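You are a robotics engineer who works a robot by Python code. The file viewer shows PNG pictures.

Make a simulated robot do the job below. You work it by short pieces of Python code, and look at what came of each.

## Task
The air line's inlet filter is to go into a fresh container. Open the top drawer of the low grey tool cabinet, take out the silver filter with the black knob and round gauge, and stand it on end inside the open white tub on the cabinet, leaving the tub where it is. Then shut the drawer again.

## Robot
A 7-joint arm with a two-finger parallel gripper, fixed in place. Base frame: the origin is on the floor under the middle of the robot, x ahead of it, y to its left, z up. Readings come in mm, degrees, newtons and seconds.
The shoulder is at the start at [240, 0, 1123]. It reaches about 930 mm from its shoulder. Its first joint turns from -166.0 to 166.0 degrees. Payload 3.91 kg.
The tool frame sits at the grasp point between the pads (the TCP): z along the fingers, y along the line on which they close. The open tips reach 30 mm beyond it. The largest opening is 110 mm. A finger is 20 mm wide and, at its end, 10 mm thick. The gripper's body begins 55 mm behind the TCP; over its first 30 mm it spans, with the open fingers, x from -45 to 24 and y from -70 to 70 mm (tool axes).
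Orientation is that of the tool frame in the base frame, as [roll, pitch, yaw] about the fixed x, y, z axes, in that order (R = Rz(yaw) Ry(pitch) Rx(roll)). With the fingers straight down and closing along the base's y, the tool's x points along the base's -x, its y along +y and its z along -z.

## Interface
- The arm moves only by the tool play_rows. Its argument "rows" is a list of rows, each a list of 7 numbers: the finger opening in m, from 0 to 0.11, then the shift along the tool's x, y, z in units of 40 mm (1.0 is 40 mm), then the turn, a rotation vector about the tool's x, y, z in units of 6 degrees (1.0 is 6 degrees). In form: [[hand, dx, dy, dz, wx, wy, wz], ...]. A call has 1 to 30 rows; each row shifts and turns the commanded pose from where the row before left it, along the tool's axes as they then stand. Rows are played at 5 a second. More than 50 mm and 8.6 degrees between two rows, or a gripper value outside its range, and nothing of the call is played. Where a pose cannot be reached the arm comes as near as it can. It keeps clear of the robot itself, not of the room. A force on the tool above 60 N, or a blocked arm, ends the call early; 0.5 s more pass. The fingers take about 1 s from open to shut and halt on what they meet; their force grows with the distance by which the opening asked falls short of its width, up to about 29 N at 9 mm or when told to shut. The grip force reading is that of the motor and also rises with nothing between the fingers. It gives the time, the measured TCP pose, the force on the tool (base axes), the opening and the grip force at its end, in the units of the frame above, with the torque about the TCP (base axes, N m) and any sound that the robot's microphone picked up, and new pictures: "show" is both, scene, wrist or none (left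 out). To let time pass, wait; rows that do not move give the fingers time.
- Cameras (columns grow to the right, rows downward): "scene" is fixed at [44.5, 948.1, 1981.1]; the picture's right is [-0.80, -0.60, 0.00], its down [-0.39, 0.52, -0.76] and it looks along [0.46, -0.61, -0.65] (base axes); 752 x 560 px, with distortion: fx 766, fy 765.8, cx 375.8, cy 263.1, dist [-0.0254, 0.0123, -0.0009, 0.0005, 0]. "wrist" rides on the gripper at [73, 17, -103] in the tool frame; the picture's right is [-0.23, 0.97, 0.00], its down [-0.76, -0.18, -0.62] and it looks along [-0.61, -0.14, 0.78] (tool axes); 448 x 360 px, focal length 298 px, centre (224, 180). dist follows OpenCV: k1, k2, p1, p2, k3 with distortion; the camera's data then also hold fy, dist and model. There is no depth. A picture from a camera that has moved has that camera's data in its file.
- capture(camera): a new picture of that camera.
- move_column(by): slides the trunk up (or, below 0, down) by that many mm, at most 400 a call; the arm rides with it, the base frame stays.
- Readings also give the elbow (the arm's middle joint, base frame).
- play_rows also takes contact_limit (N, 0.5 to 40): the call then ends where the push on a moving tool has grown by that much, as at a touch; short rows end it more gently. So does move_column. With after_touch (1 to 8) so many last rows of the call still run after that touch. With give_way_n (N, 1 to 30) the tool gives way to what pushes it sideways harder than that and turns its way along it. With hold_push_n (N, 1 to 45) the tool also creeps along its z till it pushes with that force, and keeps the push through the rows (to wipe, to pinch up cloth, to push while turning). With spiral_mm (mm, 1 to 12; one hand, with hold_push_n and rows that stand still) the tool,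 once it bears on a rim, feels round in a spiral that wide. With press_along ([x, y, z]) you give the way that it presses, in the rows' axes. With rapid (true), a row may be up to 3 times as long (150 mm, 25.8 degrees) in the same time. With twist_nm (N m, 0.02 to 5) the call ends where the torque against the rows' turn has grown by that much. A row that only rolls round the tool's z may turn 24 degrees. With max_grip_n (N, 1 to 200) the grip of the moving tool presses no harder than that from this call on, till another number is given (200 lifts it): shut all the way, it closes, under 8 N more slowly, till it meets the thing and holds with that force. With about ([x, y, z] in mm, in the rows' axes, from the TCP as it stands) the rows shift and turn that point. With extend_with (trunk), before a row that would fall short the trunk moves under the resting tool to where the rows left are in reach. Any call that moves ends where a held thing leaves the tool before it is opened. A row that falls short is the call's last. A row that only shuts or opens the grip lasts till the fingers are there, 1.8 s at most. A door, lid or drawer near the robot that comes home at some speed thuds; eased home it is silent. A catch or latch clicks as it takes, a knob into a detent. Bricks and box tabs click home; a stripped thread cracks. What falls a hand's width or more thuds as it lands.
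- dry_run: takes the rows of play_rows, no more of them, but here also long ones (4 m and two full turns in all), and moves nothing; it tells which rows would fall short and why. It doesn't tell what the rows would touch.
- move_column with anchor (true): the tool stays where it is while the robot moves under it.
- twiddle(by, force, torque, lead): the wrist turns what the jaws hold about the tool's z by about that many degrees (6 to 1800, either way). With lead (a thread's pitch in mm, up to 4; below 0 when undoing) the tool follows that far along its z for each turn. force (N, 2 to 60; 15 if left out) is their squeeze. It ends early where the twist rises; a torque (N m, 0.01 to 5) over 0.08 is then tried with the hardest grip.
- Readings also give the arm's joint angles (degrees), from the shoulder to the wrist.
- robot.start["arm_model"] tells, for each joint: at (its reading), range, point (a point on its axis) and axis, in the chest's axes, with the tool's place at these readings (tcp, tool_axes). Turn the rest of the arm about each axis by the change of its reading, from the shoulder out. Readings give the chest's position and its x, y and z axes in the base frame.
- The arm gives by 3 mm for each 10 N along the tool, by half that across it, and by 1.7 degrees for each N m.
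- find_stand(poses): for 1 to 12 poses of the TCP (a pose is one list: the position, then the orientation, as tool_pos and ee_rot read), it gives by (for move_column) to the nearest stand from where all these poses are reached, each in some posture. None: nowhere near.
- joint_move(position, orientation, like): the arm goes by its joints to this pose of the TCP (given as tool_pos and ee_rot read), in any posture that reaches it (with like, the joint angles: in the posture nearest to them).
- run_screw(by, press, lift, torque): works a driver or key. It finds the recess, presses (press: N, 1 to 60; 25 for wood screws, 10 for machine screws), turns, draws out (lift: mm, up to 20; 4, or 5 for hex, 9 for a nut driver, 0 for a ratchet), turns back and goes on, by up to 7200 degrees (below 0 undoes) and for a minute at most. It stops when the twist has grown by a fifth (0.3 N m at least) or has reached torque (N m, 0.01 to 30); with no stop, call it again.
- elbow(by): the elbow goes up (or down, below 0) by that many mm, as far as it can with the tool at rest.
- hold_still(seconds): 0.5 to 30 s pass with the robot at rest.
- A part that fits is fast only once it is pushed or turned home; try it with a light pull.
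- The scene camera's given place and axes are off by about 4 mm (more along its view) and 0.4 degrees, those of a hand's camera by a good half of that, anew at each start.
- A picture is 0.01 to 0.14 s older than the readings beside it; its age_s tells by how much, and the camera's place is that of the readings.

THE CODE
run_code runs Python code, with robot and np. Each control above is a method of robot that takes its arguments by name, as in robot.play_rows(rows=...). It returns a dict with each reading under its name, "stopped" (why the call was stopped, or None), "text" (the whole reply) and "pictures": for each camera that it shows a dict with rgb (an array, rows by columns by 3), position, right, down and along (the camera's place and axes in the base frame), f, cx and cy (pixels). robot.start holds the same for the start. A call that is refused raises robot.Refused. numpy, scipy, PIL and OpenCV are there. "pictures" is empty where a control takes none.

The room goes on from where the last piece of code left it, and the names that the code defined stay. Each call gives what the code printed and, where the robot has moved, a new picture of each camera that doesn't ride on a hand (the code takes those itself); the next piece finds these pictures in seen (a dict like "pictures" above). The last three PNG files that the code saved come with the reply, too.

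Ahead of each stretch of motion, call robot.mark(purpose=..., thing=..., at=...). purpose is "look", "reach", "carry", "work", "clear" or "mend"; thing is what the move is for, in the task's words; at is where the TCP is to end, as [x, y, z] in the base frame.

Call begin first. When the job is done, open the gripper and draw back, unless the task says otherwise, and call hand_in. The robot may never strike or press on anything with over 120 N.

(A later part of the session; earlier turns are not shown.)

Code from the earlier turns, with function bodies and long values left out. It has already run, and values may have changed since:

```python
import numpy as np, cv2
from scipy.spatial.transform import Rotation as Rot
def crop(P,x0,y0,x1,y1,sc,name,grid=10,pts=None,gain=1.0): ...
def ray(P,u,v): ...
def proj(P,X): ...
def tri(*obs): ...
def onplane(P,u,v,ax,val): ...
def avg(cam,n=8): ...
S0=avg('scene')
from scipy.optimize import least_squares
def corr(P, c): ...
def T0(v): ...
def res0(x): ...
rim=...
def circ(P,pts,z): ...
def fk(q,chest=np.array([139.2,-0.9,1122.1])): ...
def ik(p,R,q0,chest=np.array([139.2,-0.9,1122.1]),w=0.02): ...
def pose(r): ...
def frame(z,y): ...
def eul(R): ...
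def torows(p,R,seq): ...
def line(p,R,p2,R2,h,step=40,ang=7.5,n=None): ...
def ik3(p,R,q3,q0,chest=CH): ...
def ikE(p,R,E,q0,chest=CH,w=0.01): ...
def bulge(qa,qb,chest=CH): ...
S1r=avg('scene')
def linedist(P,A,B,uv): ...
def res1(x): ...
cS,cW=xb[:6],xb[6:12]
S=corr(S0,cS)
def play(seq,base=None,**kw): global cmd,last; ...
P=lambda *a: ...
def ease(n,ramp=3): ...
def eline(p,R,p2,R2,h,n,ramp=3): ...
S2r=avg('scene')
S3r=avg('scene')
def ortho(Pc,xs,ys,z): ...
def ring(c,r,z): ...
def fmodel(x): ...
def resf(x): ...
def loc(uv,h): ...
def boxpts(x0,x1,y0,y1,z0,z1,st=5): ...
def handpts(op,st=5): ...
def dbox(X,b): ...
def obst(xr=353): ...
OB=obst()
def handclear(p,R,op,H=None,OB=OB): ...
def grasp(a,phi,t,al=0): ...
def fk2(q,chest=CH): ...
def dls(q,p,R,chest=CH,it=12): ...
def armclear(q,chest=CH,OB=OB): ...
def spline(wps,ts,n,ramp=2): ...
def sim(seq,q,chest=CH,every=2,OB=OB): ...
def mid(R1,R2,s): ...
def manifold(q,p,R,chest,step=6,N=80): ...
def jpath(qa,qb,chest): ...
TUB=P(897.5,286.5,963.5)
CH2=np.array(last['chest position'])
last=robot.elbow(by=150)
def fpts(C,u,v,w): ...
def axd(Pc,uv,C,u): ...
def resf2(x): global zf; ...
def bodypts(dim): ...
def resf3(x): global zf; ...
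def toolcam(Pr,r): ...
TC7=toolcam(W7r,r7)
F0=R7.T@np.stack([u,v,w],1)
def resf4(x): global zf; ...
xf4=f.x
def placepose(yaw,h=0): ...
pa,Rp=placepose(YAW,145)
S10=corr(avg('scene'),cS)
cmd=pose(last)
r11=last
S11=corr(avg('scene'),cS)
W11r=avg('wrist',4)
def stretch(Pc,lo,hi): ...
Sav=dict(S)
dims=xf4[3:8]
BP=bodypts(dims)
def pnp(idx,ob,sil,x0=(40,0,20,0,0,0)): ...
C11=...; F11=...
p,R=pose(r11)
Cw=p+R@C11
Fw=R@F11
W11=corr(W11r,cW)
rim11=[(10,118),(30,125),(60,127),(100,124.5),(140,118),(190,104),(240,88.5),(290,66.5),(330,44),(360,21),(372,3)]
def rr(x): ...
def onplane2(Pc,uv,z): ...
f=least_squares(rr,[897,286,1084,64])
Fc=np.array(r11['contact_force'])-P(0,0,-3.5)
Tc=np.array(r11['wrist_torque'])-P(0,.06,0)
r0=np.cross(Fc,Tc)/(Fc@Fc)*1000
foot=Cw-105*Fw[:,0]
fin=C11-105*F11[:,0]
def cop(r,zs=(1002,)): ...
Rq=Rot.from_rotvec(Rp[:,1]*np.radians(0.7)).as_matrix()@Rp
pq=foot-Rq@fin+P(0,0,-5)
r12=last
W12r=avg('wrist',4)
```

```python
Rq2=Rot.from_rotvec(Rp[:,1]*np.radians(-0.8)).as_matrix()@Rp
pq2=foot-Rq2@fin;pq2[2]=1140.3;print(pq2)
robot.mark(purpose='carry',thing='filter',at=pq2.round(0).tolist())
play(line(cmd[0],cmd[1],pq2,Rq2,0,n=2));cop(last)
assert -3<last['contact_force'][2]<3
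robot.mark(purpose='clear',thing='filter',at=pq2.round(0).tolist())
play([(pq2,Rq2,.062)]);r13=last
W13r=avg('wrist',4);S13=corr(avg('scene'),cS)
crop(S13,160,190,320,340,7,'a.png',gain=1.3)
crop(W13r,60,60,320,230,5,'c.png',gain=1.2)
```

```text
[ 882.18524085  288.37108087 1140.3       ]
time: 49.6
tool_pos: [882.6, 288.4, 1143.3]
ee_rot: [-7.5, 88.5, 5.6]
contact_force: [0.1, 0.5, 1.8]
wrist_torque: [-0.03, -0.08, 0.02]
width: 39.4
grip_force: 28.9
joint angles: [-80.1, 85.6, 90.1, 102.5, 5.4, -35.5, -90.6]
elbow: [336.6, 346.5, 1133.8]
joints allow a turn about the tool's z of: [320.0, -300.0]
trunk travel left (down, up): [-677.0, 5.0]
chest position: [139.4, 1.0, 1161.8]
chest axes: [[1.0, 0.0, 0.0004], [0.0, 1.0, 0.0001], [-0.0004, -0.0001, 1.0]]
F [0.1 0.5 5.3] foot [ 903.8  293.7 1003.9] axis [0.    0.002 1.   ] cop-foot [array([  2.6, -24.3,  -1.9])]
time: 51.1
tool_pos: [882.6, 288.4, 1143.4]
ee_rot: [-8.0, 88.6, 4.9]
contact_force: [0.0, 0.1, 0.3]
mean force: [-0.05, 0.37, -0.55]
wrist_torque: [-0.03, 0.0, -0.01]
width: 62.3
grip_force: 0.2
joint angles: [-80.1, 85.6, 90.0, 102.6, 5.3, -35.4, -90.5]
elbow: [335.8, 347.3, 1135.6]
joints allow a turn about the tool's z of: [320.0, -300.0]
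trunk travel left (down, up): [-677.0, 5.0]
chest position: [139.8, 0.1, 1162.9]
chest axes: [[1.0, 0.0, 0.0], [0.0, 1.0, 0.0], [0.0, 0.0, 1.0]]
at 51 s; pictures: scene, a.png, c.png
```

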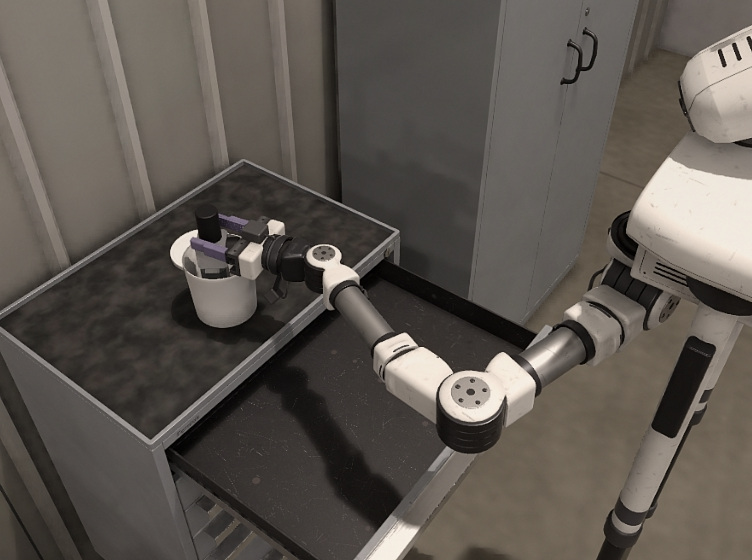

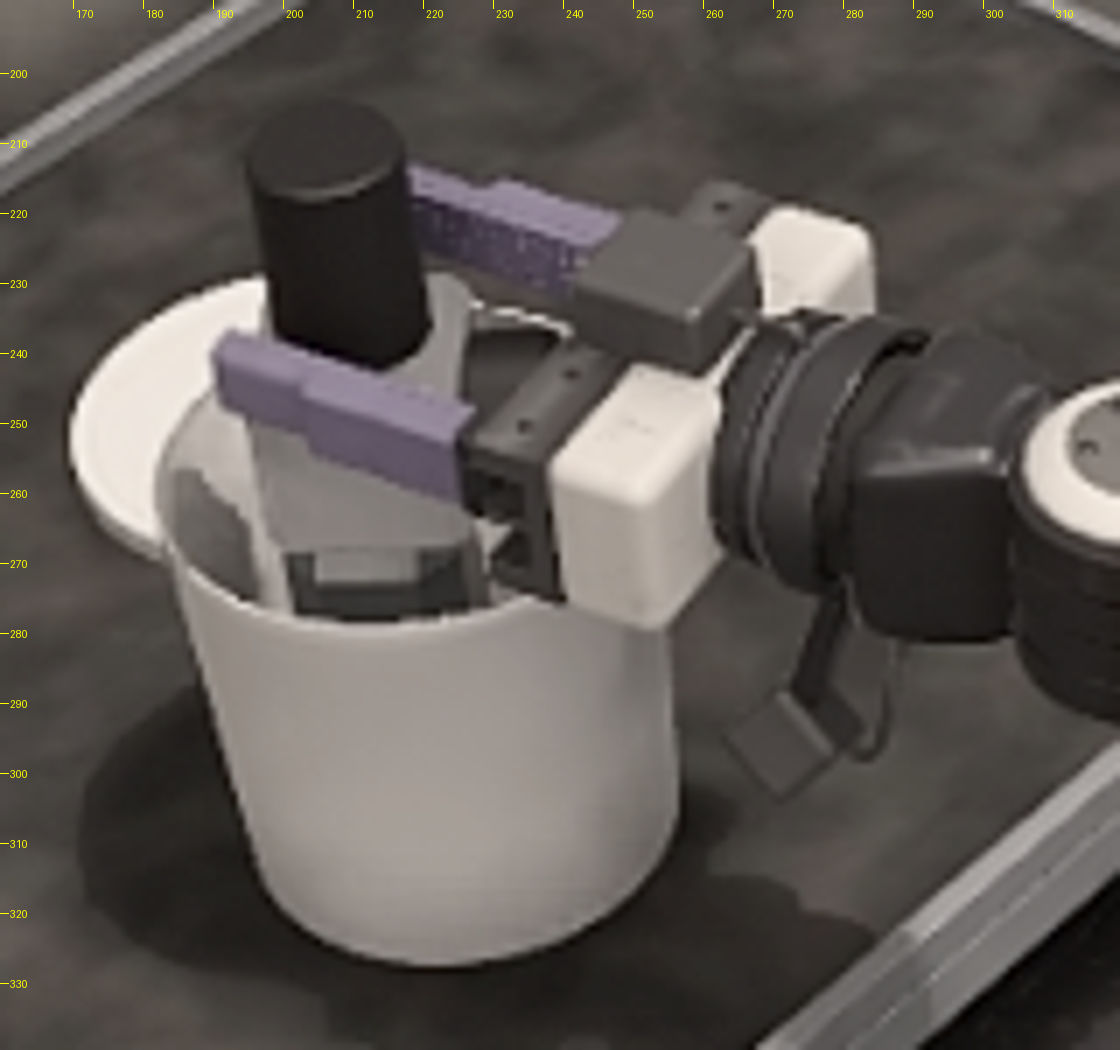

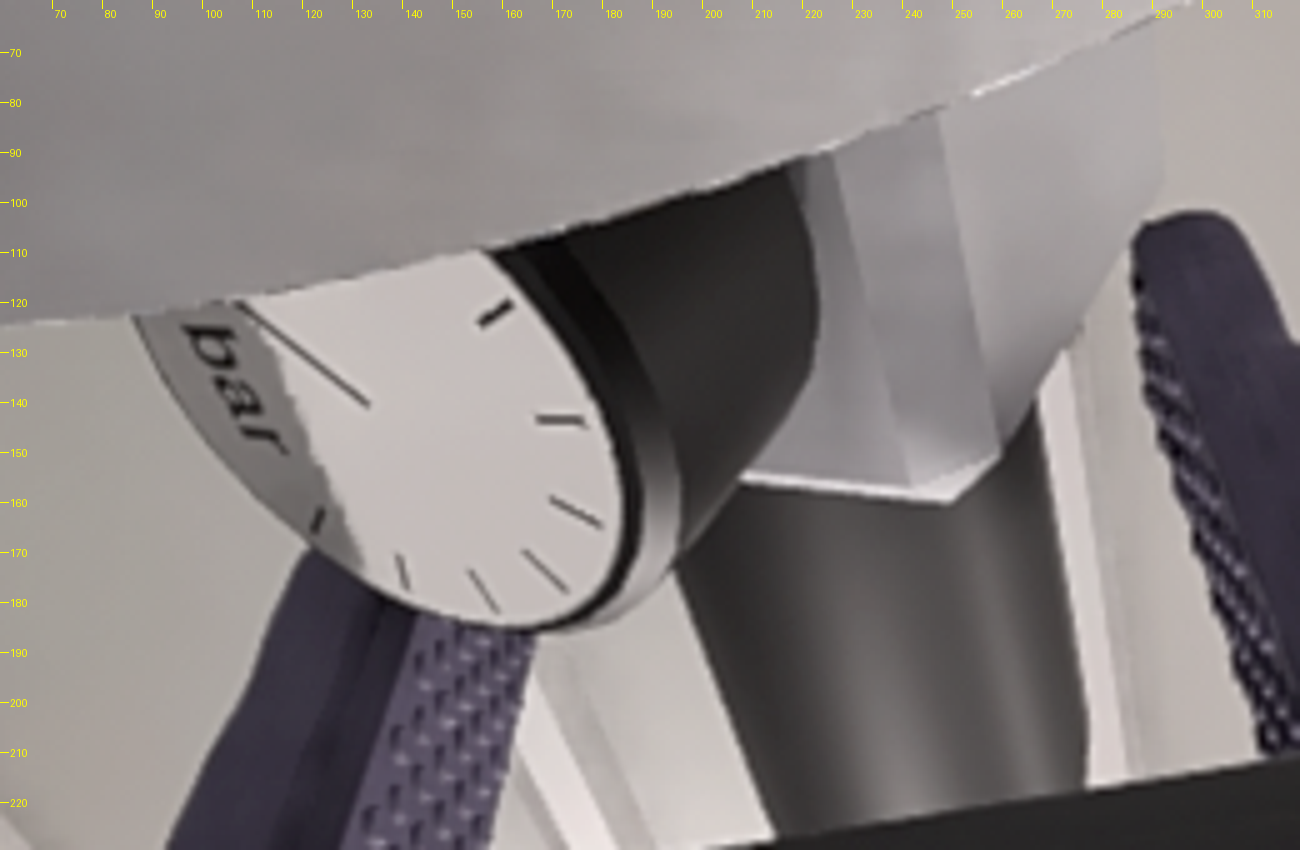

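```python
cmd=pose(last);qn=np.array(last['joint angles']);OPN=.062
H10=handpts(62,12);OB['tub']=(833,962,222,351,960,1085)
def pushpose(xr,y,tilt,zc=914):
    t=np.radians(tilt);R=frame([np.sin(t),0,-np.cos(t)],[0,1,0]);return P(xr,y,zc)-R@P(-10,0,30),R
zb=cmd[1][:,2].copy();zb[2]=0
def closepath(y,tilt,n=26):
    pe,Re=pushpose(338,y,tilt)
    wps=[(cmd[0],cmd[1],OPN),(cmd[0]-zb*8+P(0,0,6),cmd[1],OPN),(cmd[0]-zb*80+P(0,0,12),cmd[1],OPN),(P(560,(270+y)/2+20,1100),mid(cmd[1],Re,.7),OPN),(P(345,y-5,1005),Re,OPN),(pe+P(0,0,35),Re,OPN),(pe,Re,OPN)]
    return spline(wps,[0,.1,.8,3.5,6,6.45,6.8],n,3)
for y in (350,420,480):
    for tilt in (8,20):
        seq=closepath(y,tilt,22);pe,Re=pushpose(728,y,tilt);seq+=line(seq[-1][0],Re,pe,Re,OPN,n=8)
        print(y,tilt,robot.dry_run(rows=torows(*cmd,seq))['text'])
        if tilt==8:sim(seq,qn,CH2,every=3)
```

```text
350 8 would fall short: row 17, 18, 19, 20 (row 17: the arm would meet the robot's body; short by 30.0 mm and 3.0 degrees; another posture of the arm reaches the last pose; with extend_with the robot looks for a place from which the rows are in reach)
0 [ 873.  286. 1150.] [-81.  87.  90. 105.   4. -36. -90.] 0 E [ 329.  350. 1140.] (108, 'wrist', 'tub') ('tub', 39.7)
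3 [ 776.  272. 1154.] [-96.  90.  91. 123.  -1. -40. -89.] 0 E [ 240.  362. 1162.] (182, 'fore', 'front') ('tub', 61.7)
6 [ 690.  294. 1139.] [-111.  113.   93.  130.  -26.  -26.  -87.] 0 E [ 156.  324. 1298.] (214, 'upper', 'rail') ('tub', 116.2)
9 [ 623.  316. 1120.] [-120.  124.   91.  128.  -91.  -20.  -29.] 0 E [ 122.  277. 1362.] (214, 'upper', 'rail') ('beam', 168.6)
12 [ 553.  331. 1098.] [-124.  120.   86.  125. -114.  -45.   -3.] 0 E [  95.  275. 1346.] (214, 'upper', 'rail') ('front', 191.9)
15 [ 457.  337. 1065.] [-132.  121.   88.  127. -119.  -58.    8.] 0 E [  61.  252. 1350.] (214, 'upper', 'rail') ('front', 113.5)
18 [ 344.  345. 1004.] [-145.  119.   95.  132. -112.  -60.   19.] 0 E [   3.  213. 1332.] (214, 'upper', 'rail') ('rail', 47.1)
21 [324. 350. 942.] [-143.  115.  105.  133. -102.  -55.   18.] 0 E [  -5.  225. 1303.] (163, 'wrist', 'rail') ('rail', 15.0)
24 [470. 350. 942.] [-118.  113.  106.  123. -102.  -57.    1.] 0 E [ 113.  313. 1292.] (154, 'wrist', 'front') ('front', 55.8)
27 [616. 350. 942.] [ -95.  109.  107.  105. -104.  -61.   -5.] 0 E [ 247.  346. 1266.] (185, 'wrist', 'beam') ('floor', 61.4)
29 [714. 350. 942.] [ -80.  105.  108.   88. -105.  -65.   -4.] 0 E [ 337.  339. 1242.] (97, 'wrist', 'tub') ('beam', 35.7)
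350 20 would fall short: row 17, 18, 19, 20, 21, 22 (row 17: the arm would meet the robot's body; short by 38.0 mm and 3.0 degrees; another posture of the arm reaches the last pose; with extend_with the robot looks for a place from which the rows are in reach)
420 8 would fall short: row 17, 18, 19, 20 (row 17: the arm would meet the robot's body; short by 19.0 mm and 2.0 degrees; another posture of the arm reaches the last pose; with extend_with the robot looks for a place from which the rows are in reach)
0 [ 873.  286. 1150.] [-81.  87.  90. 105.   4. -36. -90.] 0 E [ 329.  350. 1140.] (108, 'wrist', 'tub') ('tub', 39.7)
3 [ 775.  273. 1154.] [-96.  90.  91. 123.  -1. -40. -89.] 0 E [ 238.  362. 1162.] (183, 'fore', 'front') ('tub', 61.9)
6 [ 690.  304. 1139.] [-111.  113.   94.  129.  -25.  -24.  -87.] 0 E [ 154.  323. 1301.] (214, 'upper', 'rail') ('tub', 116.7)
9 [ 623.  339. 1120.] [-120.  123.   92.  125.  -98.  -21.  -20.] 2 E [ 121.  282. 1354.] (214, 'upper', 'rail') ('beam', 168.7)
12 [ 553.  367. 1098.] [-123.  119.   88.  119. -116.  -46.    3.] 0 E [  98.  284. 1334.] (214, 'upper', 'rail') ('front', 191.8)
15 [ 457.  390. 1066.] [-129.  119.   91.  118. -119.  -61.   15.] 0 E [  70.  267. 1337.] (214, 'upper', 'rail') ('front', 113.8)
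18 [ 344.  415. 1004.] [-139.  116.   99.  119. -114.  -63.   26.] 0 E [  18.  240. 1316.] (214, 'upper', 'rail') ('rail', 47.4)
21 [324. 420. 942.] [-139.  112.  106.  119. -106.  -59.   27.] 0 E [   9.  249. 1286.] (163, 'wrist', 'rail') ('rail', 15.0)
24 [470. 420. 942.] [-116.  110.  107.  111. -106.  -60.   12.] 0 E [ 119.  321. 1276.] (154, 'wrist', 'front') ('front', 55.8)
27 [616. 420. 942.] [ -94.  106.  108.   93. -107.  -63.    6.] 0 E [ 249.  350. 1251.] (185, 'wrist', 'beam') ('floor', 61.4)
29 [714. 420. 942.] [ -79.  102.  109.   76. -108.  -67.    8.] 0 E [ 342.  341. 1227.] (112, 'wrist', 'tub') ('beam', 35.7)
420 20 would fall short: row 17, 18, 19, 20, 21, 22 (row 17: the arm would meet the robot's body; short by 28.0 mm and 2.0 degrees; another posture of the arm reaches the last pose; with extend_with the robot looks for a place from which the rows are in reach)
480 8 would fall short: row 18, 19, 20 (row 18: the arm would meet the robot's body; short by 44.0 mm and 3.0 degrees; another posture of the arm reaches the last pose; with extend_with the robot looks for a place from which the rows are in reach)
0 [ 873.  286. 1150.] [-81.  87.  90. 105.   4. -36. -90.] 0 E [ 329.  350. 1140.] (108, 'wrist', 'tub') ('tub', 39.8)
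3 [ 773.  274. 1154.] [-96.  90.  91. 123.  -1. -40. -89.] 0 E [ 236.  362. 1164.] (184, 'fore', 'front') ('tub', 62.2)
6 [ 689.  314. 1139.] [-111.  114.   94.  127.  -26.  -22.  -87.] 0 E [ 153.  321. 1304.] (214, 'upper', 'rail') ('tub', 117.6)
9 [ 623.  359. 1120.] [-119.  120.   93.  122. -102.  -22.  -14.] 13 E [ 119.  289. 1342.] (214, 'upper', 'rail') ('beam', 168.9)
12 [ 552.  398. 1098.] [-122.  117.   90.  114. -117.  -48.    8.] 0 E [ 101.  292. 1323.] (214, 'upper', 'rail') ('wallL', 188.0)
15 [ 458.  436. 1066.] [-126.  117.   94.  109. -120.  -63.   21.] 0 E [  81.  281. 1324.] (214, 'upper', 'rail') ('front', 113.9)
18 [ 345.  475. 1005.] [-134.  114.  101.  107. -115.  -67.   33.] 0 E [  36.  265. 1300.] (214, 'upper', 'rail') ('rail', 47.9)
21 [324. 480. 942.] [-134.  109.  107.  107. -109.  -62.   34.] 0 E [  27.  272. 1268.] (163, 'wrist', 'rail') ('rail', 15.0)
24 [470. 480. 942.] [-114.  107.  108.   99. -108.  -63.   21.] 0 E [ 132.  331. 1259.] (154, 'wrist', 'front') ('wallL', 24.0)
27 [616. 480. 942.] [ -92.  104.  109.   81. -109.  -66.   16.] 0 E [ 261.  354. 1234.] (180, 'wrist', 'wallL') ('wallL', 24.0)
29 [714. 480. 942.] [ -76.   99.  109.   62. -110.  -71.   19.] 0 E [ 358.  339. 1209.] (129, 'wrist', 'beam') ('wallL', 24.0)
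480 20 would fall short: row 18, 19, 20, 21, 22 (row 18: the arm would meet the robot's body; short by 45.0 mm and 2.0 degrees; another posture of the arm reaches the last pose; with extend_with the robot looks for a place from which the rows are in reach)
at 51 s; pictures: scene
```

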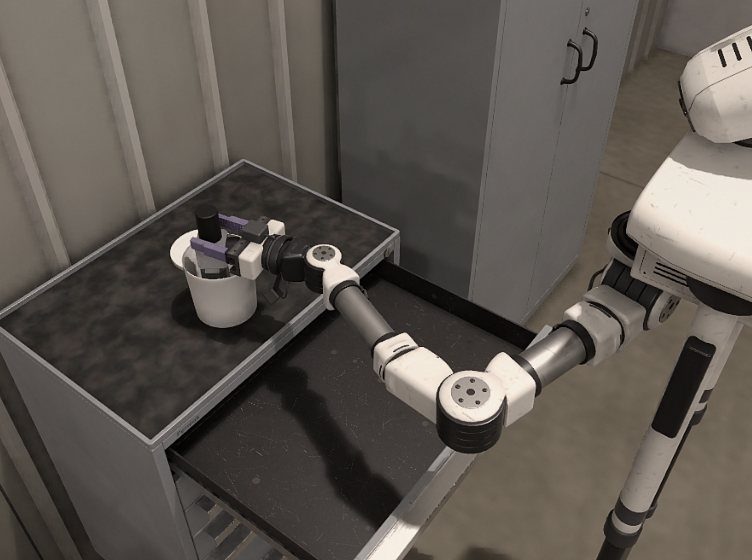

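```python
def pushpose(xr,y,tilt,side=0,zc=910):
    R=Rot.from_euler('x',-side,degrees=True).as_matrix()@frame([np.sin(np.radians(tilt)),0,-np.cos(np.radians(tilt))],[0,1,0]);return P(xr,y,zc)-R@P(-10,0,30),R
def closepath(y,tilt,side,n=26,sm=.8,zm=1040,zl=985,op=OPN):
    pe,Re=pushpose(341,y,tilt,side)
    wps=[(cmd[0],cmd[1],OPN),(cmd[0]-zb*8+P(0,0,6),cmd[1],OPN),(cmd[0]-zb*75+P(0,0,12),cmd[1],OPN),(P(580,(270+y)/2+10,zm),mid(cmd[1],Re,sm),op),(P(350,y-3,zl+5),Re,op),(P(pe[0],y,zl-15),Re,op),(pe,Re,op)]
    return spline(wps,[0,.1,.8,3.4,5.9,6.2,6.55],n,3)
for y in (330,400,460):
    for tilt,side in ((0,0),(0,15),(0,30),(5,30),(0,40)):
        seq=closepath(y,tilt,side,22);pe,Re=pushpose(728,y,tilt,side);n=len(seq);seq+=line(seq[-1][0],Re,pe,Re,OPN,n=8)
        q=qn;m6=999;mc=999
        for i,(a,B,h) in enumerate(seq):
            q,e=dls(q,a,B,CH2,it=25);m6=min(m6,abs(q[5]));mc=min(mc,armclear(q,CH2)[0])
            if i==n-1:qe=q
        print(y,tilt,side,robot.dry_run(rows=torows(*cmd,seq))['text'][:95],qe.round(0),fk2(qe,CH2)[2][3].round(0),round(m6),mc)
```

```text
330 0 0 would fall short: row 18, 19, 20, 21, 22 (row 18: the arm would meet the robot's body; short by [-137.  119.  107.  135. -101.  -58.   10.] [  32.  244. 1329.] 20 68
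330 0 15 would fall short: row 18, 19, 20, 21, 22 (row 18: the arm would meet the robot's body; short by [-134.  112.  107.  124. -116.  -69.   23.] [  28.  264. 1289.] 13 70
330 0 30 would fall short: row 18, 19, 20, 21, 22, 23, 24 (row 18: the arm would meet the robot's body;  [-132.  103.  106.  112. -124.  -83.   29.] [  30.  286. 1232.] 5 88
330 5 30 would fall short: row 18, 19, 20 (row 18: the arm would meet the robot's body; short by 42.0 mm [-135.  101.  105.  113. -124.  -81.   30.] [  12.  274. 1221.] 5 94
330 0 40 would fall short: row 18, 19, 20, 21, 22, 23, 24 (row 18: the arm would meet the robot's body;  [-119.  117.  127.  105.   33.   77. -133.] [ 103.  302. 1306.] 2 66
400 0 0 would fall short: row 18, 19, 20 (row 18: the arm would meet the robot's body; short by 34.0 mm [-132.  119.  111.  122. -106.  -59.   20.] [  49.  261. 1323.] 18 77
400 0 15 would fall short: row 18, 19, 20, 30 (row 18: the arm would meet the robot's body; short by 23. [-130.  110.  109.  110. -118.  -74.   31.] [  46.  284. 1273.] 11 105
400 0 30 would fall short: row 18, 19, 20, 21, 22, 23 (row 18: the arm would meet the robot's body; shor [-126.  101.  107.   98. -124.  -89.   36.] [  56.  306. 1218.] 6 88
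400 5 30 would fall short: row 18, 19, 20, 30 (row 18: the arm would meet the robot's body; short by 36. [-130.   99.  105.   98. -125.  -87.   37.] [  39.  297. 1208.] 3 94
400 0 40 would fall short: row 18, 19, 20, 21, 22, 23, 30 (row 18: the arm would meet the robot's body;  [-113.  114.  131.   89.   30.   84. -126.] [ 135.  322. 1289.] 5 70
460 0 0 would fall short: row 18, 19, 20, 21, 22 (row 18: the arm would meet the robot's body; short by [-128.  116.  112.  110. -109.  -62.   28.] [  61.  280. 1305.] 16 107
460 0 15 would fall short: row 19, 20, 21, 22, 23 (row 19: the arm would meet the robot's body; short by [-125.  107.  110.   97. -118.  -78.   37.] [  67.  303. 1256.] 9 109
460 0 30 would fall short: row 19, 20, 30 (row 19: the arm would meet the robot's body; short by 40.0 mm [-120.   99.  107.   83. -123.  -94.   43.] [  88.  325. 1204.] 9 101
460 5 30 would fall short: row 19, 20, 21, 22, 23, 30 (row 19: the arm would meet the robot's body; shor [-123.   97.  105.   84. -124.  -93.   43.] [  72.  318. 1196.] 8 102
460 0 40 would fall short: row 19, 29, 30 (row 19: the arm would meet the robot's body; short by 8.0 mm  [-107.  110.  134.   73.   30.   92. -120.] [ 164.  339. 1261.] 5 100
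at 51 s; pictures: scene
```

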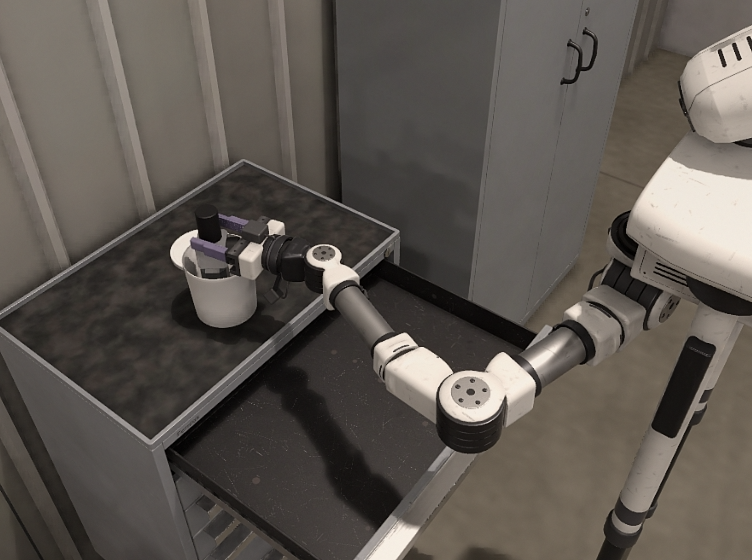

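```python
H10=handpts(10,12)
def pushpose2(xr,y,pitch,roll,yaw=0,zc=916):
    R=Rot.from_euler('z',yaw,degrees=True).as_matrix()@Rot.from_euler('y',pitch,degrees=True).as_matrix()@Rot.from_euler('x',-roll,degrees=True).as_matrix()@frame([1,0,0],[0,1,0])
    return P(xr,y,zc)-R@P(0,0,30),R
def closepath2(y,pitch,roll,yaw=0,n=26,sm=.8,zm=1100,ym=None,zl=990,op=0):
    pe,Re=pushpose2(336,y,pitch,roll,yaw);ym=ym or (270+y)/2+10
    wps=[(cmd[0],cmd[1],OPN),(cmd[0]-zb*8+P(0,0,6),cmd[1],OPN),(cmd[0]-zb*75+P(0,0,12),cmd[1],OPN),(P(580,ym,zm),mid(cmd[1],Re,sm),op),(P(330,y-3,zl+5),Re,op),(P(pe[0],y,zl-25),Re,op),(pe,Re,op)]
    return spline(wps,[0,.1,.8,3.4,5.9,6.3,6.8],n,3)
def summary(seq,n):
    q=qn;m6=999;mc=(999,);m1=0
    for i,(a,B,h) in enumerate(seq):
        q,e=dls(q,a,B,CH2,it=25);m6=min(m6,abs(q[5]));mc=min(mc,armclear(q,CH2)+(i,));m1=min(m1,q[0])
        if i==n-1:qe=q
    return robot.dry_run(rows=torows(*cmd,seq))['text'][:60],qe.round(0),fk2(qe,CH2)[2][3].round(0),'j1',round(m1),'j6',round(m6),mc
for y in (350,450):
    for pitch,roll,yaw in ((0,0,0),(0,45,0),(0,90,0),(20,90,0),(0,0,-20),(0,45,-20),(0,45,20),(0,90,20)):
        seq=closepath2(y,pitch,roll,yaw,22);pe,Re=pushpose2(728,y,pitch,roll,yaw);n=len(seq);seq+=line(seq[-1][0],Re,pe,Re,0,n=8)
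        print(y,pitch,roll,yaw,*summary(seq,n))
```

```text
350 0 0 0 every row is in reach [-162.   90.  130.  114.  -14.   52.  -42.] [ -93.  138. 1136.] j1 -164 j6 1 (-70, 'wrist', 'front', 27)
350 0 45 0 every row is in reach [-162.   90.  130.  114.  -14.   52.  -87.] [ -93.  139. 1136.] j1 -164 j6 1 (-70, 'wrist', 'front', 27)
350 0 90 0 every row is in reach [-158.   93.  134.  114.  -22.   54. -126.] [ -85.  157. 1159.] j1 -161 j6 1 (-70, 'wrist', 'front', 27)
350 20 90 0 every row is in reach [-151.  113.  137.  123.  -30.   42. -124.] [ -46.  189. 1277.] j1 -153 j6 1 (2, 'wrist', 'front', 27)
350 0 0 -20 would fall short: row 20, 21, 22 (row 20: the arm would meet [-160.   73.  114.  101.   16.   72.  -70.] [ -69.  147. 1045.] j1 -163 j6 2 (-69, 'wrist', 'rail', 26)
350 0 45 -20 would fall short: row 20, 21, 22 (row 20: the arm would meet [-153.   86.  125.  101.   -1.   71. -100.] [ -64.  190. 1119.] j1 -156 j6 2 (-69, 'wrist', 'rail', 26)
350 0 45 20 every row is in reach [-164.   88.  135.  141.   75.  -23. -172.] [ -98.  123. 1126.] j1 -164 j6 0 (-69, 'wrist', 'rail', 26)
350 0 90 20 every row is in reach [-162.   97.  141.  127.  -51.   44.  -96.] [ -96.  133. 1176.] j1 -164 j6 0 (-69, 'wrist', 'rail', 26)
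450 0 0 0 every row is in reach [-160.   69.  109.   97.   14.   58.  -72.] [ -61.  144. 1022.] j1 -161 j6 0 (-70, 'wrist', 'front', 27)
450 0 45 0 every row is in reach [-155.   81.  119.   97.   -6.   57. -102.] [ -65.  179. 1089.] j1 -156 j6 1 (-70, 'wrist', 'front', 27)
450 0 90 0 every row is in reach [-148.   91.  130.   97.  -24.   60. -133.] [ -50.  215. 1146.] j1 -150 j6 0 (-70, 'wrist', 'front', 27)
450 20 90 0 every row is in reach [-140.  111.  138.  105.  -32.   50. -131.] [ -10.  241. 1264.] j1 -141 j6 3 (2, 'wrist', 'front', 27)
450 0 0 -20 would fall short: row 20, 21, 22 (row 20: the arm would meet [-146.   72.  106.   80.   13.   81.  -72.] [ -21.  218. 1038.] j1 -149 j6 3 (-69, 'wrist', 'rail', 26)
450 0 45 -20 would fall short: row 20, 21, 22 (row 20: the arm would meet [-141.   83.  120.   80.   -4.   80. -104.] [ -16.  248. 1101.] j1 -144 j6 3 (-69, 'wrist', 'rail', 26)
450 0 45 20 every row is in reach [-164.   81.  123.  112.  -23.   35.  -84.] [ -90.  127. 1089.] j1 -164 j6 2 (-69, 'wrist', 'rail', 26)
450 0 90 20 every row is in reach [-162.   84.  125.  112.  -28.   36. -125.] [ -89.  136. 1102.] j1 -162 j6 2 (-69, 'wrist', 'rail', 26)
at 51 s; pictures: scene
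```

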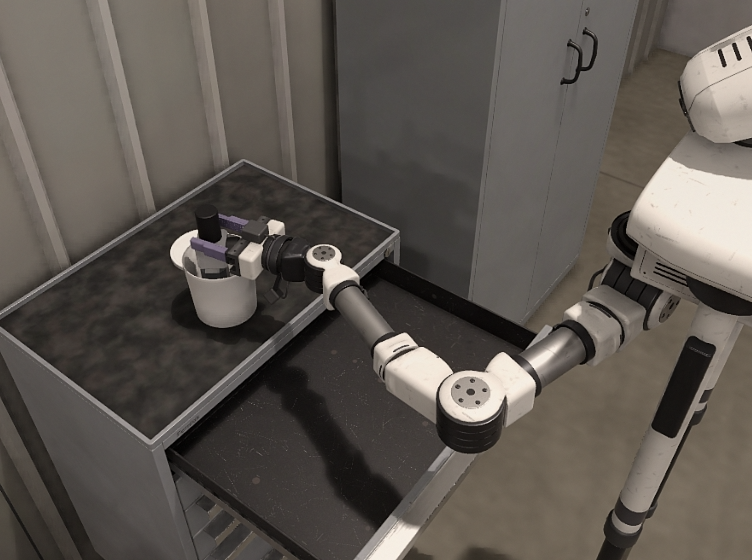

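```python
H10=handpts(62,12)
def closepath3(y,n=22,z1=1155,x2=400,z2=1130):
    pe,Re=pushpose2(338,y,0,0)
    wps=[(cmd[0],cmd[1],OPN),(cmd[0]-zb*8+P(0,0,6),cmd[1],OPN),(cmd[0]-zb*75+P(0,0,12),cmd[1],OPN),(P(600,270+(y-270)*.6,z1),Re,OPN),(P(x2,y-5,z2),Re,OPN),(P(318,y,1030),Re,OPN),(P(pe[0],y,960),Re,OPN),(pe,Re,OPN)]
    return spline(wps,[0,.1,.8,3.0,5.1,6.3,7.0,7.5],n,3)
for y in (330,400,450):
    seq=closepath3(y);pe,Re=pushpose2(728,y,0,0)
    print(y,robot.dry_run(rows=torows(*cmd,seq+line(seq[-1][0],Re,pe,Re,OPN,n=8)))['text'])
    q=qn
    for i,(a,B,h) in enumerate(seq):
        q,e=dls(q,a,B,CH2,it=40)
        if i>=5 and i%2==1:
            Wr=a-205*B[:,2];Sh=CH2+P(100,0,0);dd=Wr-Sh;D=np.linalg.norm(dd);dd/=D;rad=np.sqrt(361.7**2-D*D/4)
            dn=P(0,0,-1)+dd*dd[2];dn/=np.linalg.norm(dn);lf=np.cross(dd,dn);out=[]
            for sw in (0,15,30,45,60,75):
                o=np.cos(np.radians(sw))*dn+np.sin(np.radians(sw))*lf;E=(Sh+Wr)/2+rad*o;Eo=E+25*o;s=np.linspace(0,1,15)[:,None]
                X=np.r_[Sh+(Eo-Sh)*s,Wr+(Eo-Wr)*s];c=min(min(dbox(X,b).min()-45,dbox(E[None],b)[0]-72) for b in OB.values())
                out.append(f"{sw}:az{np.degrees(np.arctan2(Eo[1],Eo[0]-240)):.0f}/c{c:.0f}")
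            print('  ',i,a.round(0),*out,min(handclear(a,B,0,H10).values(),key=lambda t:t[1]))
```

```text
330 every row is in reach
   5 [ 714.  284. 1155.] 0:az43/c-56 15:az69/c-49 30:az86/c-13 45:az96/c37 60:az101/c88 75:az104/c139 ('tub', 103.4)
   7 [ 642.  299. 1155.] 0:az56/c-54 15:az83/c-12 30:az101/c36 45:az110/c81 60:az116/c122 75:az118/c157 ('front', 161.1)
   9 [ 566.  310. 1154.] 0:az69/c-12 15:az98/c39 30:az116/c85 45:az125/c124 60:az130/c154 75:az132/c174 ('front', 126.6)
   11 [ 488.  318. 1147.] 0:az82/c40 15:az114/c93 30:az132/c135 45:az141/c166 60:az145/c183 75:az147/c186 ('front', 116.5)
   13 [ 410.  324. 1133.] 0:az96/c77 15:az130/c130 30:az148/c172 45:az156/c200 60:az160/c208 75:az161/c208 ('rail', 111.7)
   15 [ 348.  329. 1087.] 0:az106/c85 15:az148/c133 30:az164/c171 45:az170/c199 60:az172/c213 75:az172/c214 ('rail', 113.0)
   17 [ 315.  330. 1015.] 0:az111/c80 15:az169/c125 30:az179/c164 45:az-179/c193 60:az180/c210 75:az177/c213 ('rail', 77.5)
   19 [308. 330. 946.] 0:az111/c71 15:az-170/c117 30:az-170/c156 45:az-173/c187 60:az-176/c206 75:az179/c206 ('rail', 16.9)
   21 [308. 330. 916.] 0:az82/c68 15:az-162/c113 30:az-166/c153 45:az-171/c185 60:az-176/c205 75:az179/c205 ('rail', 15.0)
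400 every row is in reach
   5 [ 714.  298. 1155.] 0:az45/c-56 15:az70/c-46 30:az87/c-10 45:az97/c40 60:az102/c91 75:az104/c140 ('tub', 103.7)
   7 [ 645.  331. 1155.] 0:az58/c-54 15:az83/c-11 30:az100/c37 45:az110/c82 60:az115/c123 75:az118/c157 ('front', 162.9)
   9 [ 571.  356. 1154.] 0:az71/c-13 15:az96/c38 30:az112/c84 45:az122/c123 60:az128/c153 75:az130/c173 ('front', 128.0)
   11 [ 493.  377. 1148.] 0:az83/c33 15:az108/c89 30:az125/c132 45:az135/c163 60:az140/c181 75:az142/c185 ('front', 117.2)
   13 [ 415.  393. 1134.] 0:az94/c67 15:az120/c130 30:az137/c171 45:az146/c200 60:az151/c206 75:az153/c206 ('rail', 111.6)
   15 [ 350.  399. 1090.] 0:az103/c90 15:az132/c137 30:az149/c174 45:az157/c200 60:az161/c213 75:az162/c214 ('rail', 112.7)
   17 [ 315.  400. 1017.] 0:az108/c89 15:az143/c132 30:az160/c169 45:az166/c195 60:az167/c211 75:az166/c214 ('rail', 79.5)
   19 [308. 400. 946.] 0:az109/c83 15:az152/c125 30:az167/c161 45:az170/c189 60:az170/c206 75:az167/c206 ('rail', 17.2)
   21 [308. 400. 916.] 0:az109/c81 15:az156/c122 30:az169/c158 45:az171/c186 60:az170/c205 75:az167/c205 ('rail', 15.0)
450 every row is in reach
   5 [ 713.  309. 1155.] 0:az46/c-56 15:az71/c-45 30:az87/c-9 45:az97/c42 60:az102/c92 75:az105/c141 ('tub', 104.2)
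   7 [ 648.  352. 1155.] 0:az59/c-50 15:az83/c-10 30:az99/c37 45:az109/c82 60:az115/c123 75:az117/c157 ('tub', 164.4)
   9 [ 576.  388. 1155.] 0:az71/c-15 15:az94/c36 30:az110/c83 45:az120/c121 60:az125/c152 75:az128/c173 ('front', 129.5)
   11 [ 499.  418. 1149.] 0:az83/c24 15:az105/c86 30:az120/c129 45:az130/c160 60:az135/c179 75:az138/c184 ('front', 118.0)
   13 [ 421.  442. 1135.] 0:az93/c58 15:az115/c128 30:az130/c171 45:az140/c199 60:az145/c204 75:az147/c204 ('rail', 111.6)
   15 [ 353.  448. 1093.] 0:az102/c87 15:az125/c139 30:az140/c176 45:az149/c201 60:az154/c213 75:az155/c214 ('rail', 112.4)
   17 [ 316.  450. 1019.] 0:az106/c95 15:az132/c136 30:az148/c171 45:az156/c196 60:az159/c211 75:az159/c214 ('rail', 81.7)
   19 [308. 450. 947.] 0:az107/c90 15:az137/c130 30:az153/c164 45:az159/c190 60:az161/c206 75:az160/c206 ('rail', 17.6)
   21 [308. 450. 916.] 0:az107/c88 15:az138/c127 30:az154/c161 45:az159/c187 60:az161/c205 75:az159/c205 ('rail', 15.0)
at 51 s; pictures: scene
```

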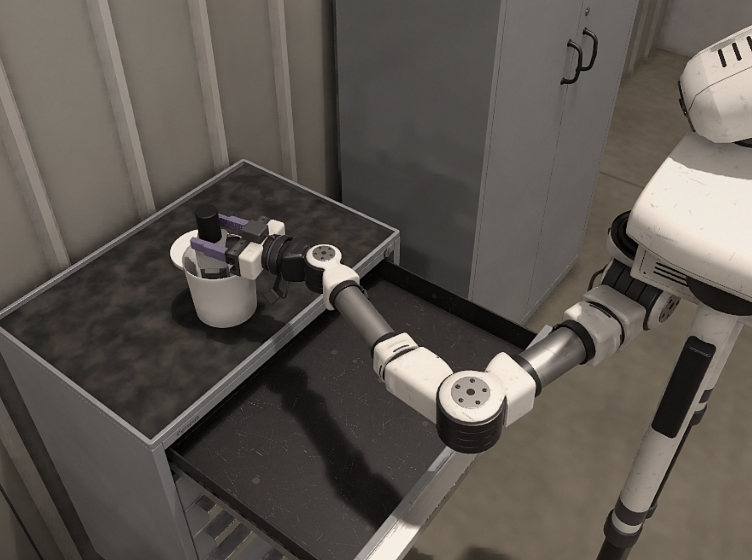

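```python
YP=360
seq=closepath3(YP,26,z2=1120)
d=robot.dry_run(rows=torows(*cmd,seq+line(seq[-1][0],Re,pushpose2(728,YP,0,0)[0],Re,OPN,n=4)))['text'];print(d);assert d.startswith('every')
print(np.array([s[0] for s in seq]).round(0).tolist())
robot.mark(purpose='reach',thing='top drawer pull',at=seq[-1][0].round(0).tolist())
play(seq)
W14r=avg('wrist',3);W14=corr(W14r,cW);crop(W14,0,0,448,360,2,'b.png',grid=20,pts=proj(W14,[[353,y,z] for y in range(260,460,10) for z in (927.2,904.5)]))
S14=corr(avg('scene'),cS);crop(S14,160,190,280,340,7,'a.png',gain=1.3)
```

```text
every row is in reach
[[877.0, 287.0, 1149.0], [861.0, 283.0, 1152.0], [838.0, 276.0, 1154.0], [805.0, 272.0, 1155.0], [773.0, 275.0, 1155.0], [743.0, 282.0, 1155.0], [714.0, 290.0, 1155.0], [685.0, 300.0, 1155.0], [656.0, 309.0, 1155.0], [627.0, 318.0, 1155.0], [596.0, 325.0, 1155.0], [564.0, 331.0, 1154.0], [532.0, 336.0, 1150.0], [500.0, 342.0, 1146.0], [468.0, 347.0, 1140.0], [437.0, 351.0, 1132.0], [406.0, 355.0, 1122.0], [377.0, 357.0, 1107.0], [352.0, 358.0, 1085.0], [332.0, 359.0, 1060.0], [318.0, 360.0, 1030.0], [311.0, 360.0, 998.0], [308.0, 360.0, 965.0], [308.0, 360.0, 941.0], [308.0, 360.0, 924.0], [308.0, 360.0, 916.0]]
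time: 53.6
tool_pos: [882.0, 289.6, 1144.8]
ee_rot: [-7.4, 88.6, 5.5]
contact_force: [0.2, -0.5, 0.0]
wrist_torque: [-0.01, -0.01, -0.02]
width: 62.3
grip_force: 0.1
joint angles: [-75.1, 61.2, 67.7, 102.5, -10.3, -36.6, -46.8]
elbow: [352.9, 304.6, 1000.4]
joints allow a turn about the tool's z of: [320.0, -300.0]
the forearm leant on something, up to 33 N
trunk travel left (down, up): [-677.0, 6.0]
chest position: [140.0, 0.1, 1162.6]
chest axes: [[1.0, 0.0, -0.0002], [0.0, 1.0, 0.0], [0.0002, 0.0, 1.0]]
stops so far: 1
stopped in row 1: the arm was blocked (forearm on something outside); the commanded pose is now the measured one
at 54 s; pictures: scene, b.png, a.png
```

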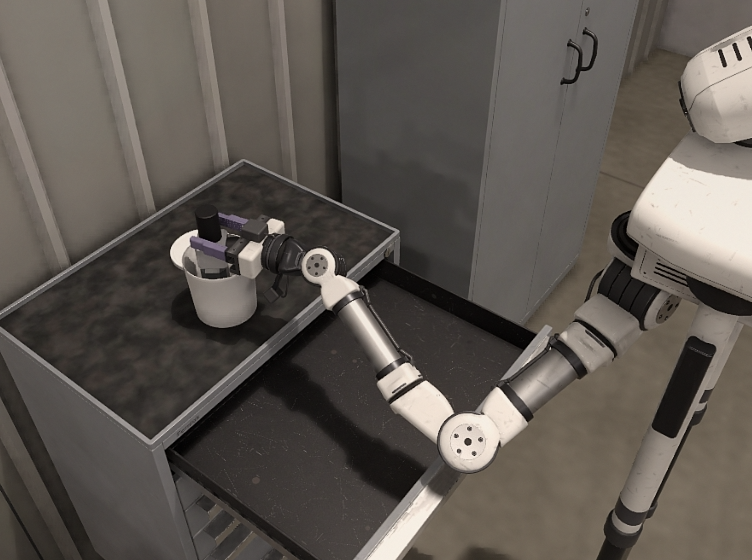

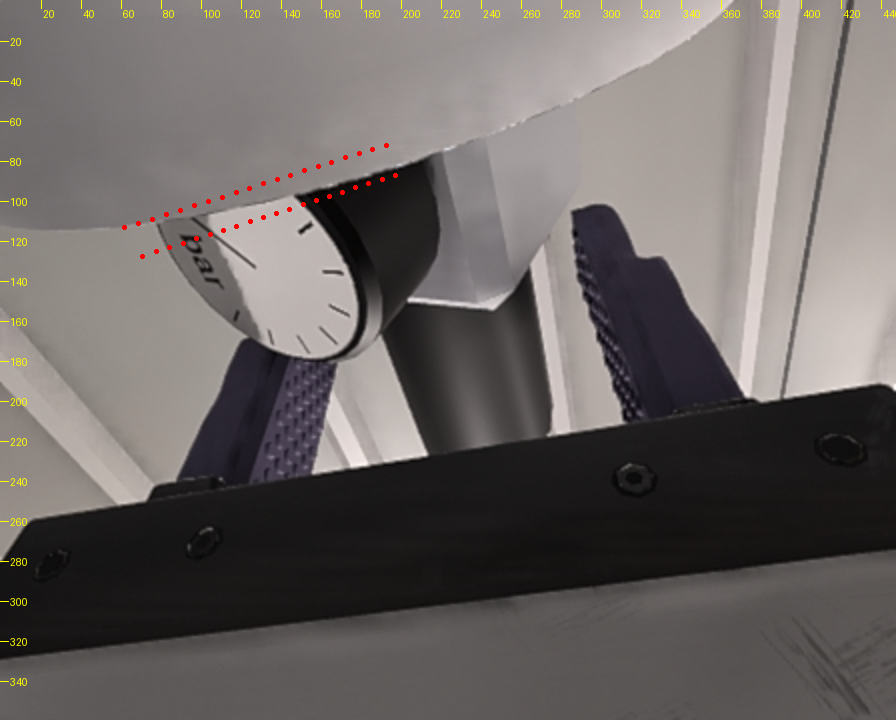

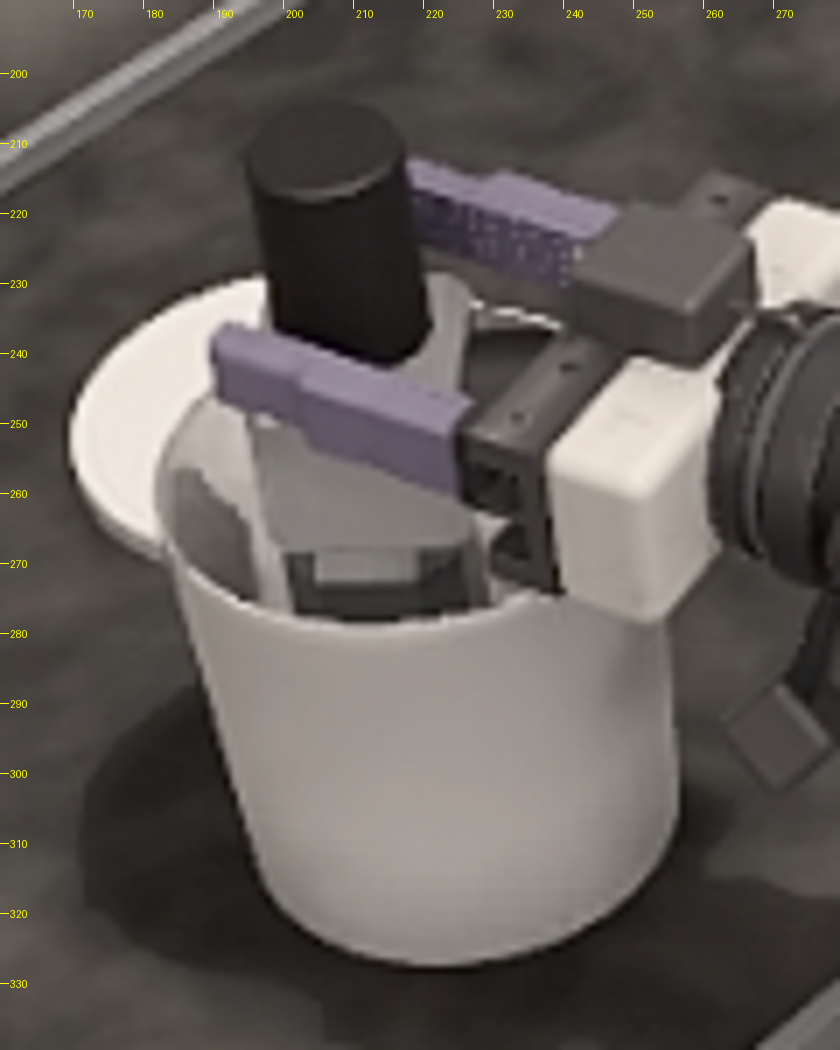

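```python
qn=np.array(last['joint angles']);cmd=pose(last);print('model clearance now',armclear(qn,CH2))
crop(S14,350,300,600,560,4,'a.png',grid=20,pts=proj(S14,[[354.5,y,927.2] for y in range(-40,541,40)]))
zb=cmd[1][:,2].copy();zb[2]=0
for back,up in ((110,40),(150,40),(150,70)):
    pA=cmd[0]-zb*back+P(0,0,up)
    seqA=spline([(cmd[0],cmd[1],OPN),(cmd[0]-zb*4+P(0,0,18),cmd[1],OPN),(pA,cmd[1],OPN)],[0,.2,1.5],8,2)
    print(back,up);qA=sim(seqA,qn,CH2,every=1)
    for pB in (P(315,380,1050),P(315,400,1000),P(400,380,1100)):
        qB,e=ikE(pB,Re,P(215,130,820) if pB[0]<350 else P(215,170,840),[-98,25,-5,115,-95,-105,30],CH2)
        print('   B',pB,qB.round(0),round(e,2),jpath(qA,qB,CH2),bulge(qA,qB,CH2))
```

```text
model clearance now (2, 'elbow', 'rail')
110 40
0 [ 881.  289. 1152.] [-75.  62.  68. 103. -11. -37. -47.] 0 E [ 355.  305. 1004.] (6, 'elbow', 'rail') ('tub', 36.6)
1 [ 876.  288. 1165.] [-76.  63.  67. 104. -13. -38. -47.] 0 E [ 353.  310. 1012.] (13, 'elbow', 'rail') ('tub', 41.5)
2 [ 858.  284. 1175.] [-78.  64.  67. 108. -14. -41. -47.] 0 E [ 341.  314. 1014.] (15, 'elbow', 'rail') ('tub', 59.7)
3 [ 838.  279. 1180.] [-80.  63.  68. 112. -15. -43. -46.] 0 E [ 327.  318. 1011.] (15, 'elbow', 'rail') ('tub', 80.1)
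4 [ 817.  275. 1183.] [-83.  63.  68. 116. -16. -44. -46.] 0 E [ 311.  320. 1007.] (18, 'elbow', 'rail') ('tub', 86.5)
5 [ 796.  270. 1184.] [-86.  62.  69. 120. -16. -46. -46.] 0 E [ 295.  320. 1003.] (23, 'elbow', 'rail') ('tub', 90.3)
6 [ 782.  267. 1185.] [-88.  61.  69. 123. -17. -47. -46.] 0 E [ 285.  320. 1000.] (29, 'elbow', 'rail') ('tub', 91.5)
7 [ 775.  265. 1185.] [-89.  61.  69. 124. -17. -47. -46.] 0 E [279. 320. 998.] (32, 'elbow', 'rail') ('tub', 92.7)
   B [ 315.  380. 1050.] [ -96.   14.  -14.  121. -102. -106.   43.] 0.0 ((19, 'fore', 'rail'), ('rail', 82.9)) (116, 118, array([ 775.,  436., 1193.]))
   B [ 315.  400. 1000.] [ -94.   12.  -15.  114.  -99. -107.   52.] 0.0 ((14, 'fore', 'rail'), ('rail', 53.7)) (126, 127, array([ 775.,  457., 1190.]))
   B [ 400.  380. 1100.] [-100.   18.    3.  126.  -96.  -93.   36.] 0.01 ((19, 'fore', 'rail'), ('rail', 85.6)) (79, 80, array([ 775.,  405., 1189.]))
150 40
0 [ 881.  289. 1154.] [-75.  62.  67. 103. -11. -37. -47.] 0 E [ 355.  306. 1006.] (7, 'elbow', 'rail') ('tub', 36.8)
1 [ 871.  287. 1169.] [-76.  63.  67. 105. -13. -39. -47.] 0 E [ 350.  311. 1013.] (14, 'elbow', 'rail') ('tub', 46.8)
2 [ 845.  281. 1177.] [-80.  63.  68. 111. -14. -42. -46.] 0 E [ 332.  316. 1011.] (14, 'elbow', 'rail') ('tub', 72.8)
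3 [ 818.  275. 1181.] [-83.  62.  68. 116. -15. -44. -46.] 0 E [ 312.  319. 1006.] (17, 'elbow', 'rail') ('tub', 84.6)
4 [ 791.  269. 1183.] [-87.  61.  69. 121. -16. -46. -46.] 0 E [ 291.  320. 1001.] (25, 'elbow', 'rail') ('tub', 89.4)
5 [ 763.  262. 1184.] [-91.  60.  70. 126. -17. -48. -46.] 0 E [270. 320. 995.] (38, 'elbow', 'rail') ('tub', 95.6)
6 [ 745.  258. 1185.] [-93.  60.  70. 129. -18. -49. -45.] 0 E [255. 319. 991.] (46, 'fore', 'rail') ('tub', 103.2)
7 [ 736.  256. 1185.] [-95.  60.  71. 131. -19. -49. -45.] 0 E [248. 318. 989.] (50, 'fore', 'rail') ('tub', 107.9)
   B [ 315.  380. 1050.] [ -96.   14.  -14.  121. -102. -106.   43.] 0.0 ((34, 'fore', 'rail'), ('rail', 88.7)) (113, 115, array([ 736.,  428., 1196.]))
   B [ 315.  400. 1000.] [ -94.   12.  -15.  114.  -99. -107.   52.] 0.0 ((29, 'fore', 'rail'), ('rail', 60.6)) (124, 125, array([ 736.,  450., 1192.]))
   B [ 400.  380. 1100.] [-100.   18.    3.  126.  -96.  -93.   36.] 0.01 ((34, 'fore', 'rail'), ('rail', 85.6)) (76, 77, array([ 736.,  398., 1191.]))
150 70
0 [ 881.  289. 1155.] [-75.  62.  67. 103. -11. -37. -47.] 0 E [ 355.  306. 1006.] (8, 'elbow', 'rail') ('tub', 37.1)
1 [ 872.  287. 1172.] [-76.  64.  67. 105. -13. -39. -47.] 0 E [ 351.  312. 1016.] (17, 'elbow', 'rail') ('tub', 45.6)
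2 [ 849.  282. 1191.] [-79.  65.  67. 110. -16. -42. -47.] 0 E [ 338.  320. 1023.] (24, 'elbow', 'rail') ('tub', 68.7)
3 [ 822.  276. 1203.] [-82.  65.  66. 115. -18. -45. -47.] 0 E [ 320.  325. 1024.] (29, 'elbow', 'rail') ('tub', 96.9)
4 [ 794.  269. 1210.] [-85.  65.  66. 120. -19. -48. -47.] 0 E [ 300.  329. 1022.] (36, 'elbow', 'rail') ('tub', 115.6)
5 [ 765.  263. 1214.] [-89.  64.  67. 125. -21. -50. -47.] 0 E [ 279.  330. 1019.] (45, 'elbow', 'rail') ('tub', 123.0)
6 [ 746.  258. 1215.] [-92.  64.  67. 129. -22. -51. -46.] 0 E [ 264.  330. 1016.] (53, 'elbow', 'rail') ('tub', 130.0)
7 [ 736.  256. 1215.] [-93.  64.  67. 130. -22. -51. -46.] 0 E [ 256.  330. 1014.] (58, 'elbow', 'rail') ('tub', 134.1)
   B [ 315.  380. 1050.] [ -96.   14.  -14.  121. -102. -106.   43.] 0.0 ((40, 'elbow', 'rail'), ('rail', 93.4)) (110, 112, array([ 736.,  426., 1222.]))
   B [ 315.  400. 1000.] [ -94.   12.  -15.  114.  -99. -107.   52.] 0.0 ((35, 'fore', 'rail'), ('rail', 62.5)) (122, 124, array([ 736.,  449., 1220.]))
   B [ 400.  380. 1100.] [-100.   18.    3.  126.  -96.  -93.   36.] 0.01 ((40, 'fore', 'rail'), ('rail', 85.6)) (73, 74, array([ 736.,  397., 1218.]))
at 54 s; pictures: a.png
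```

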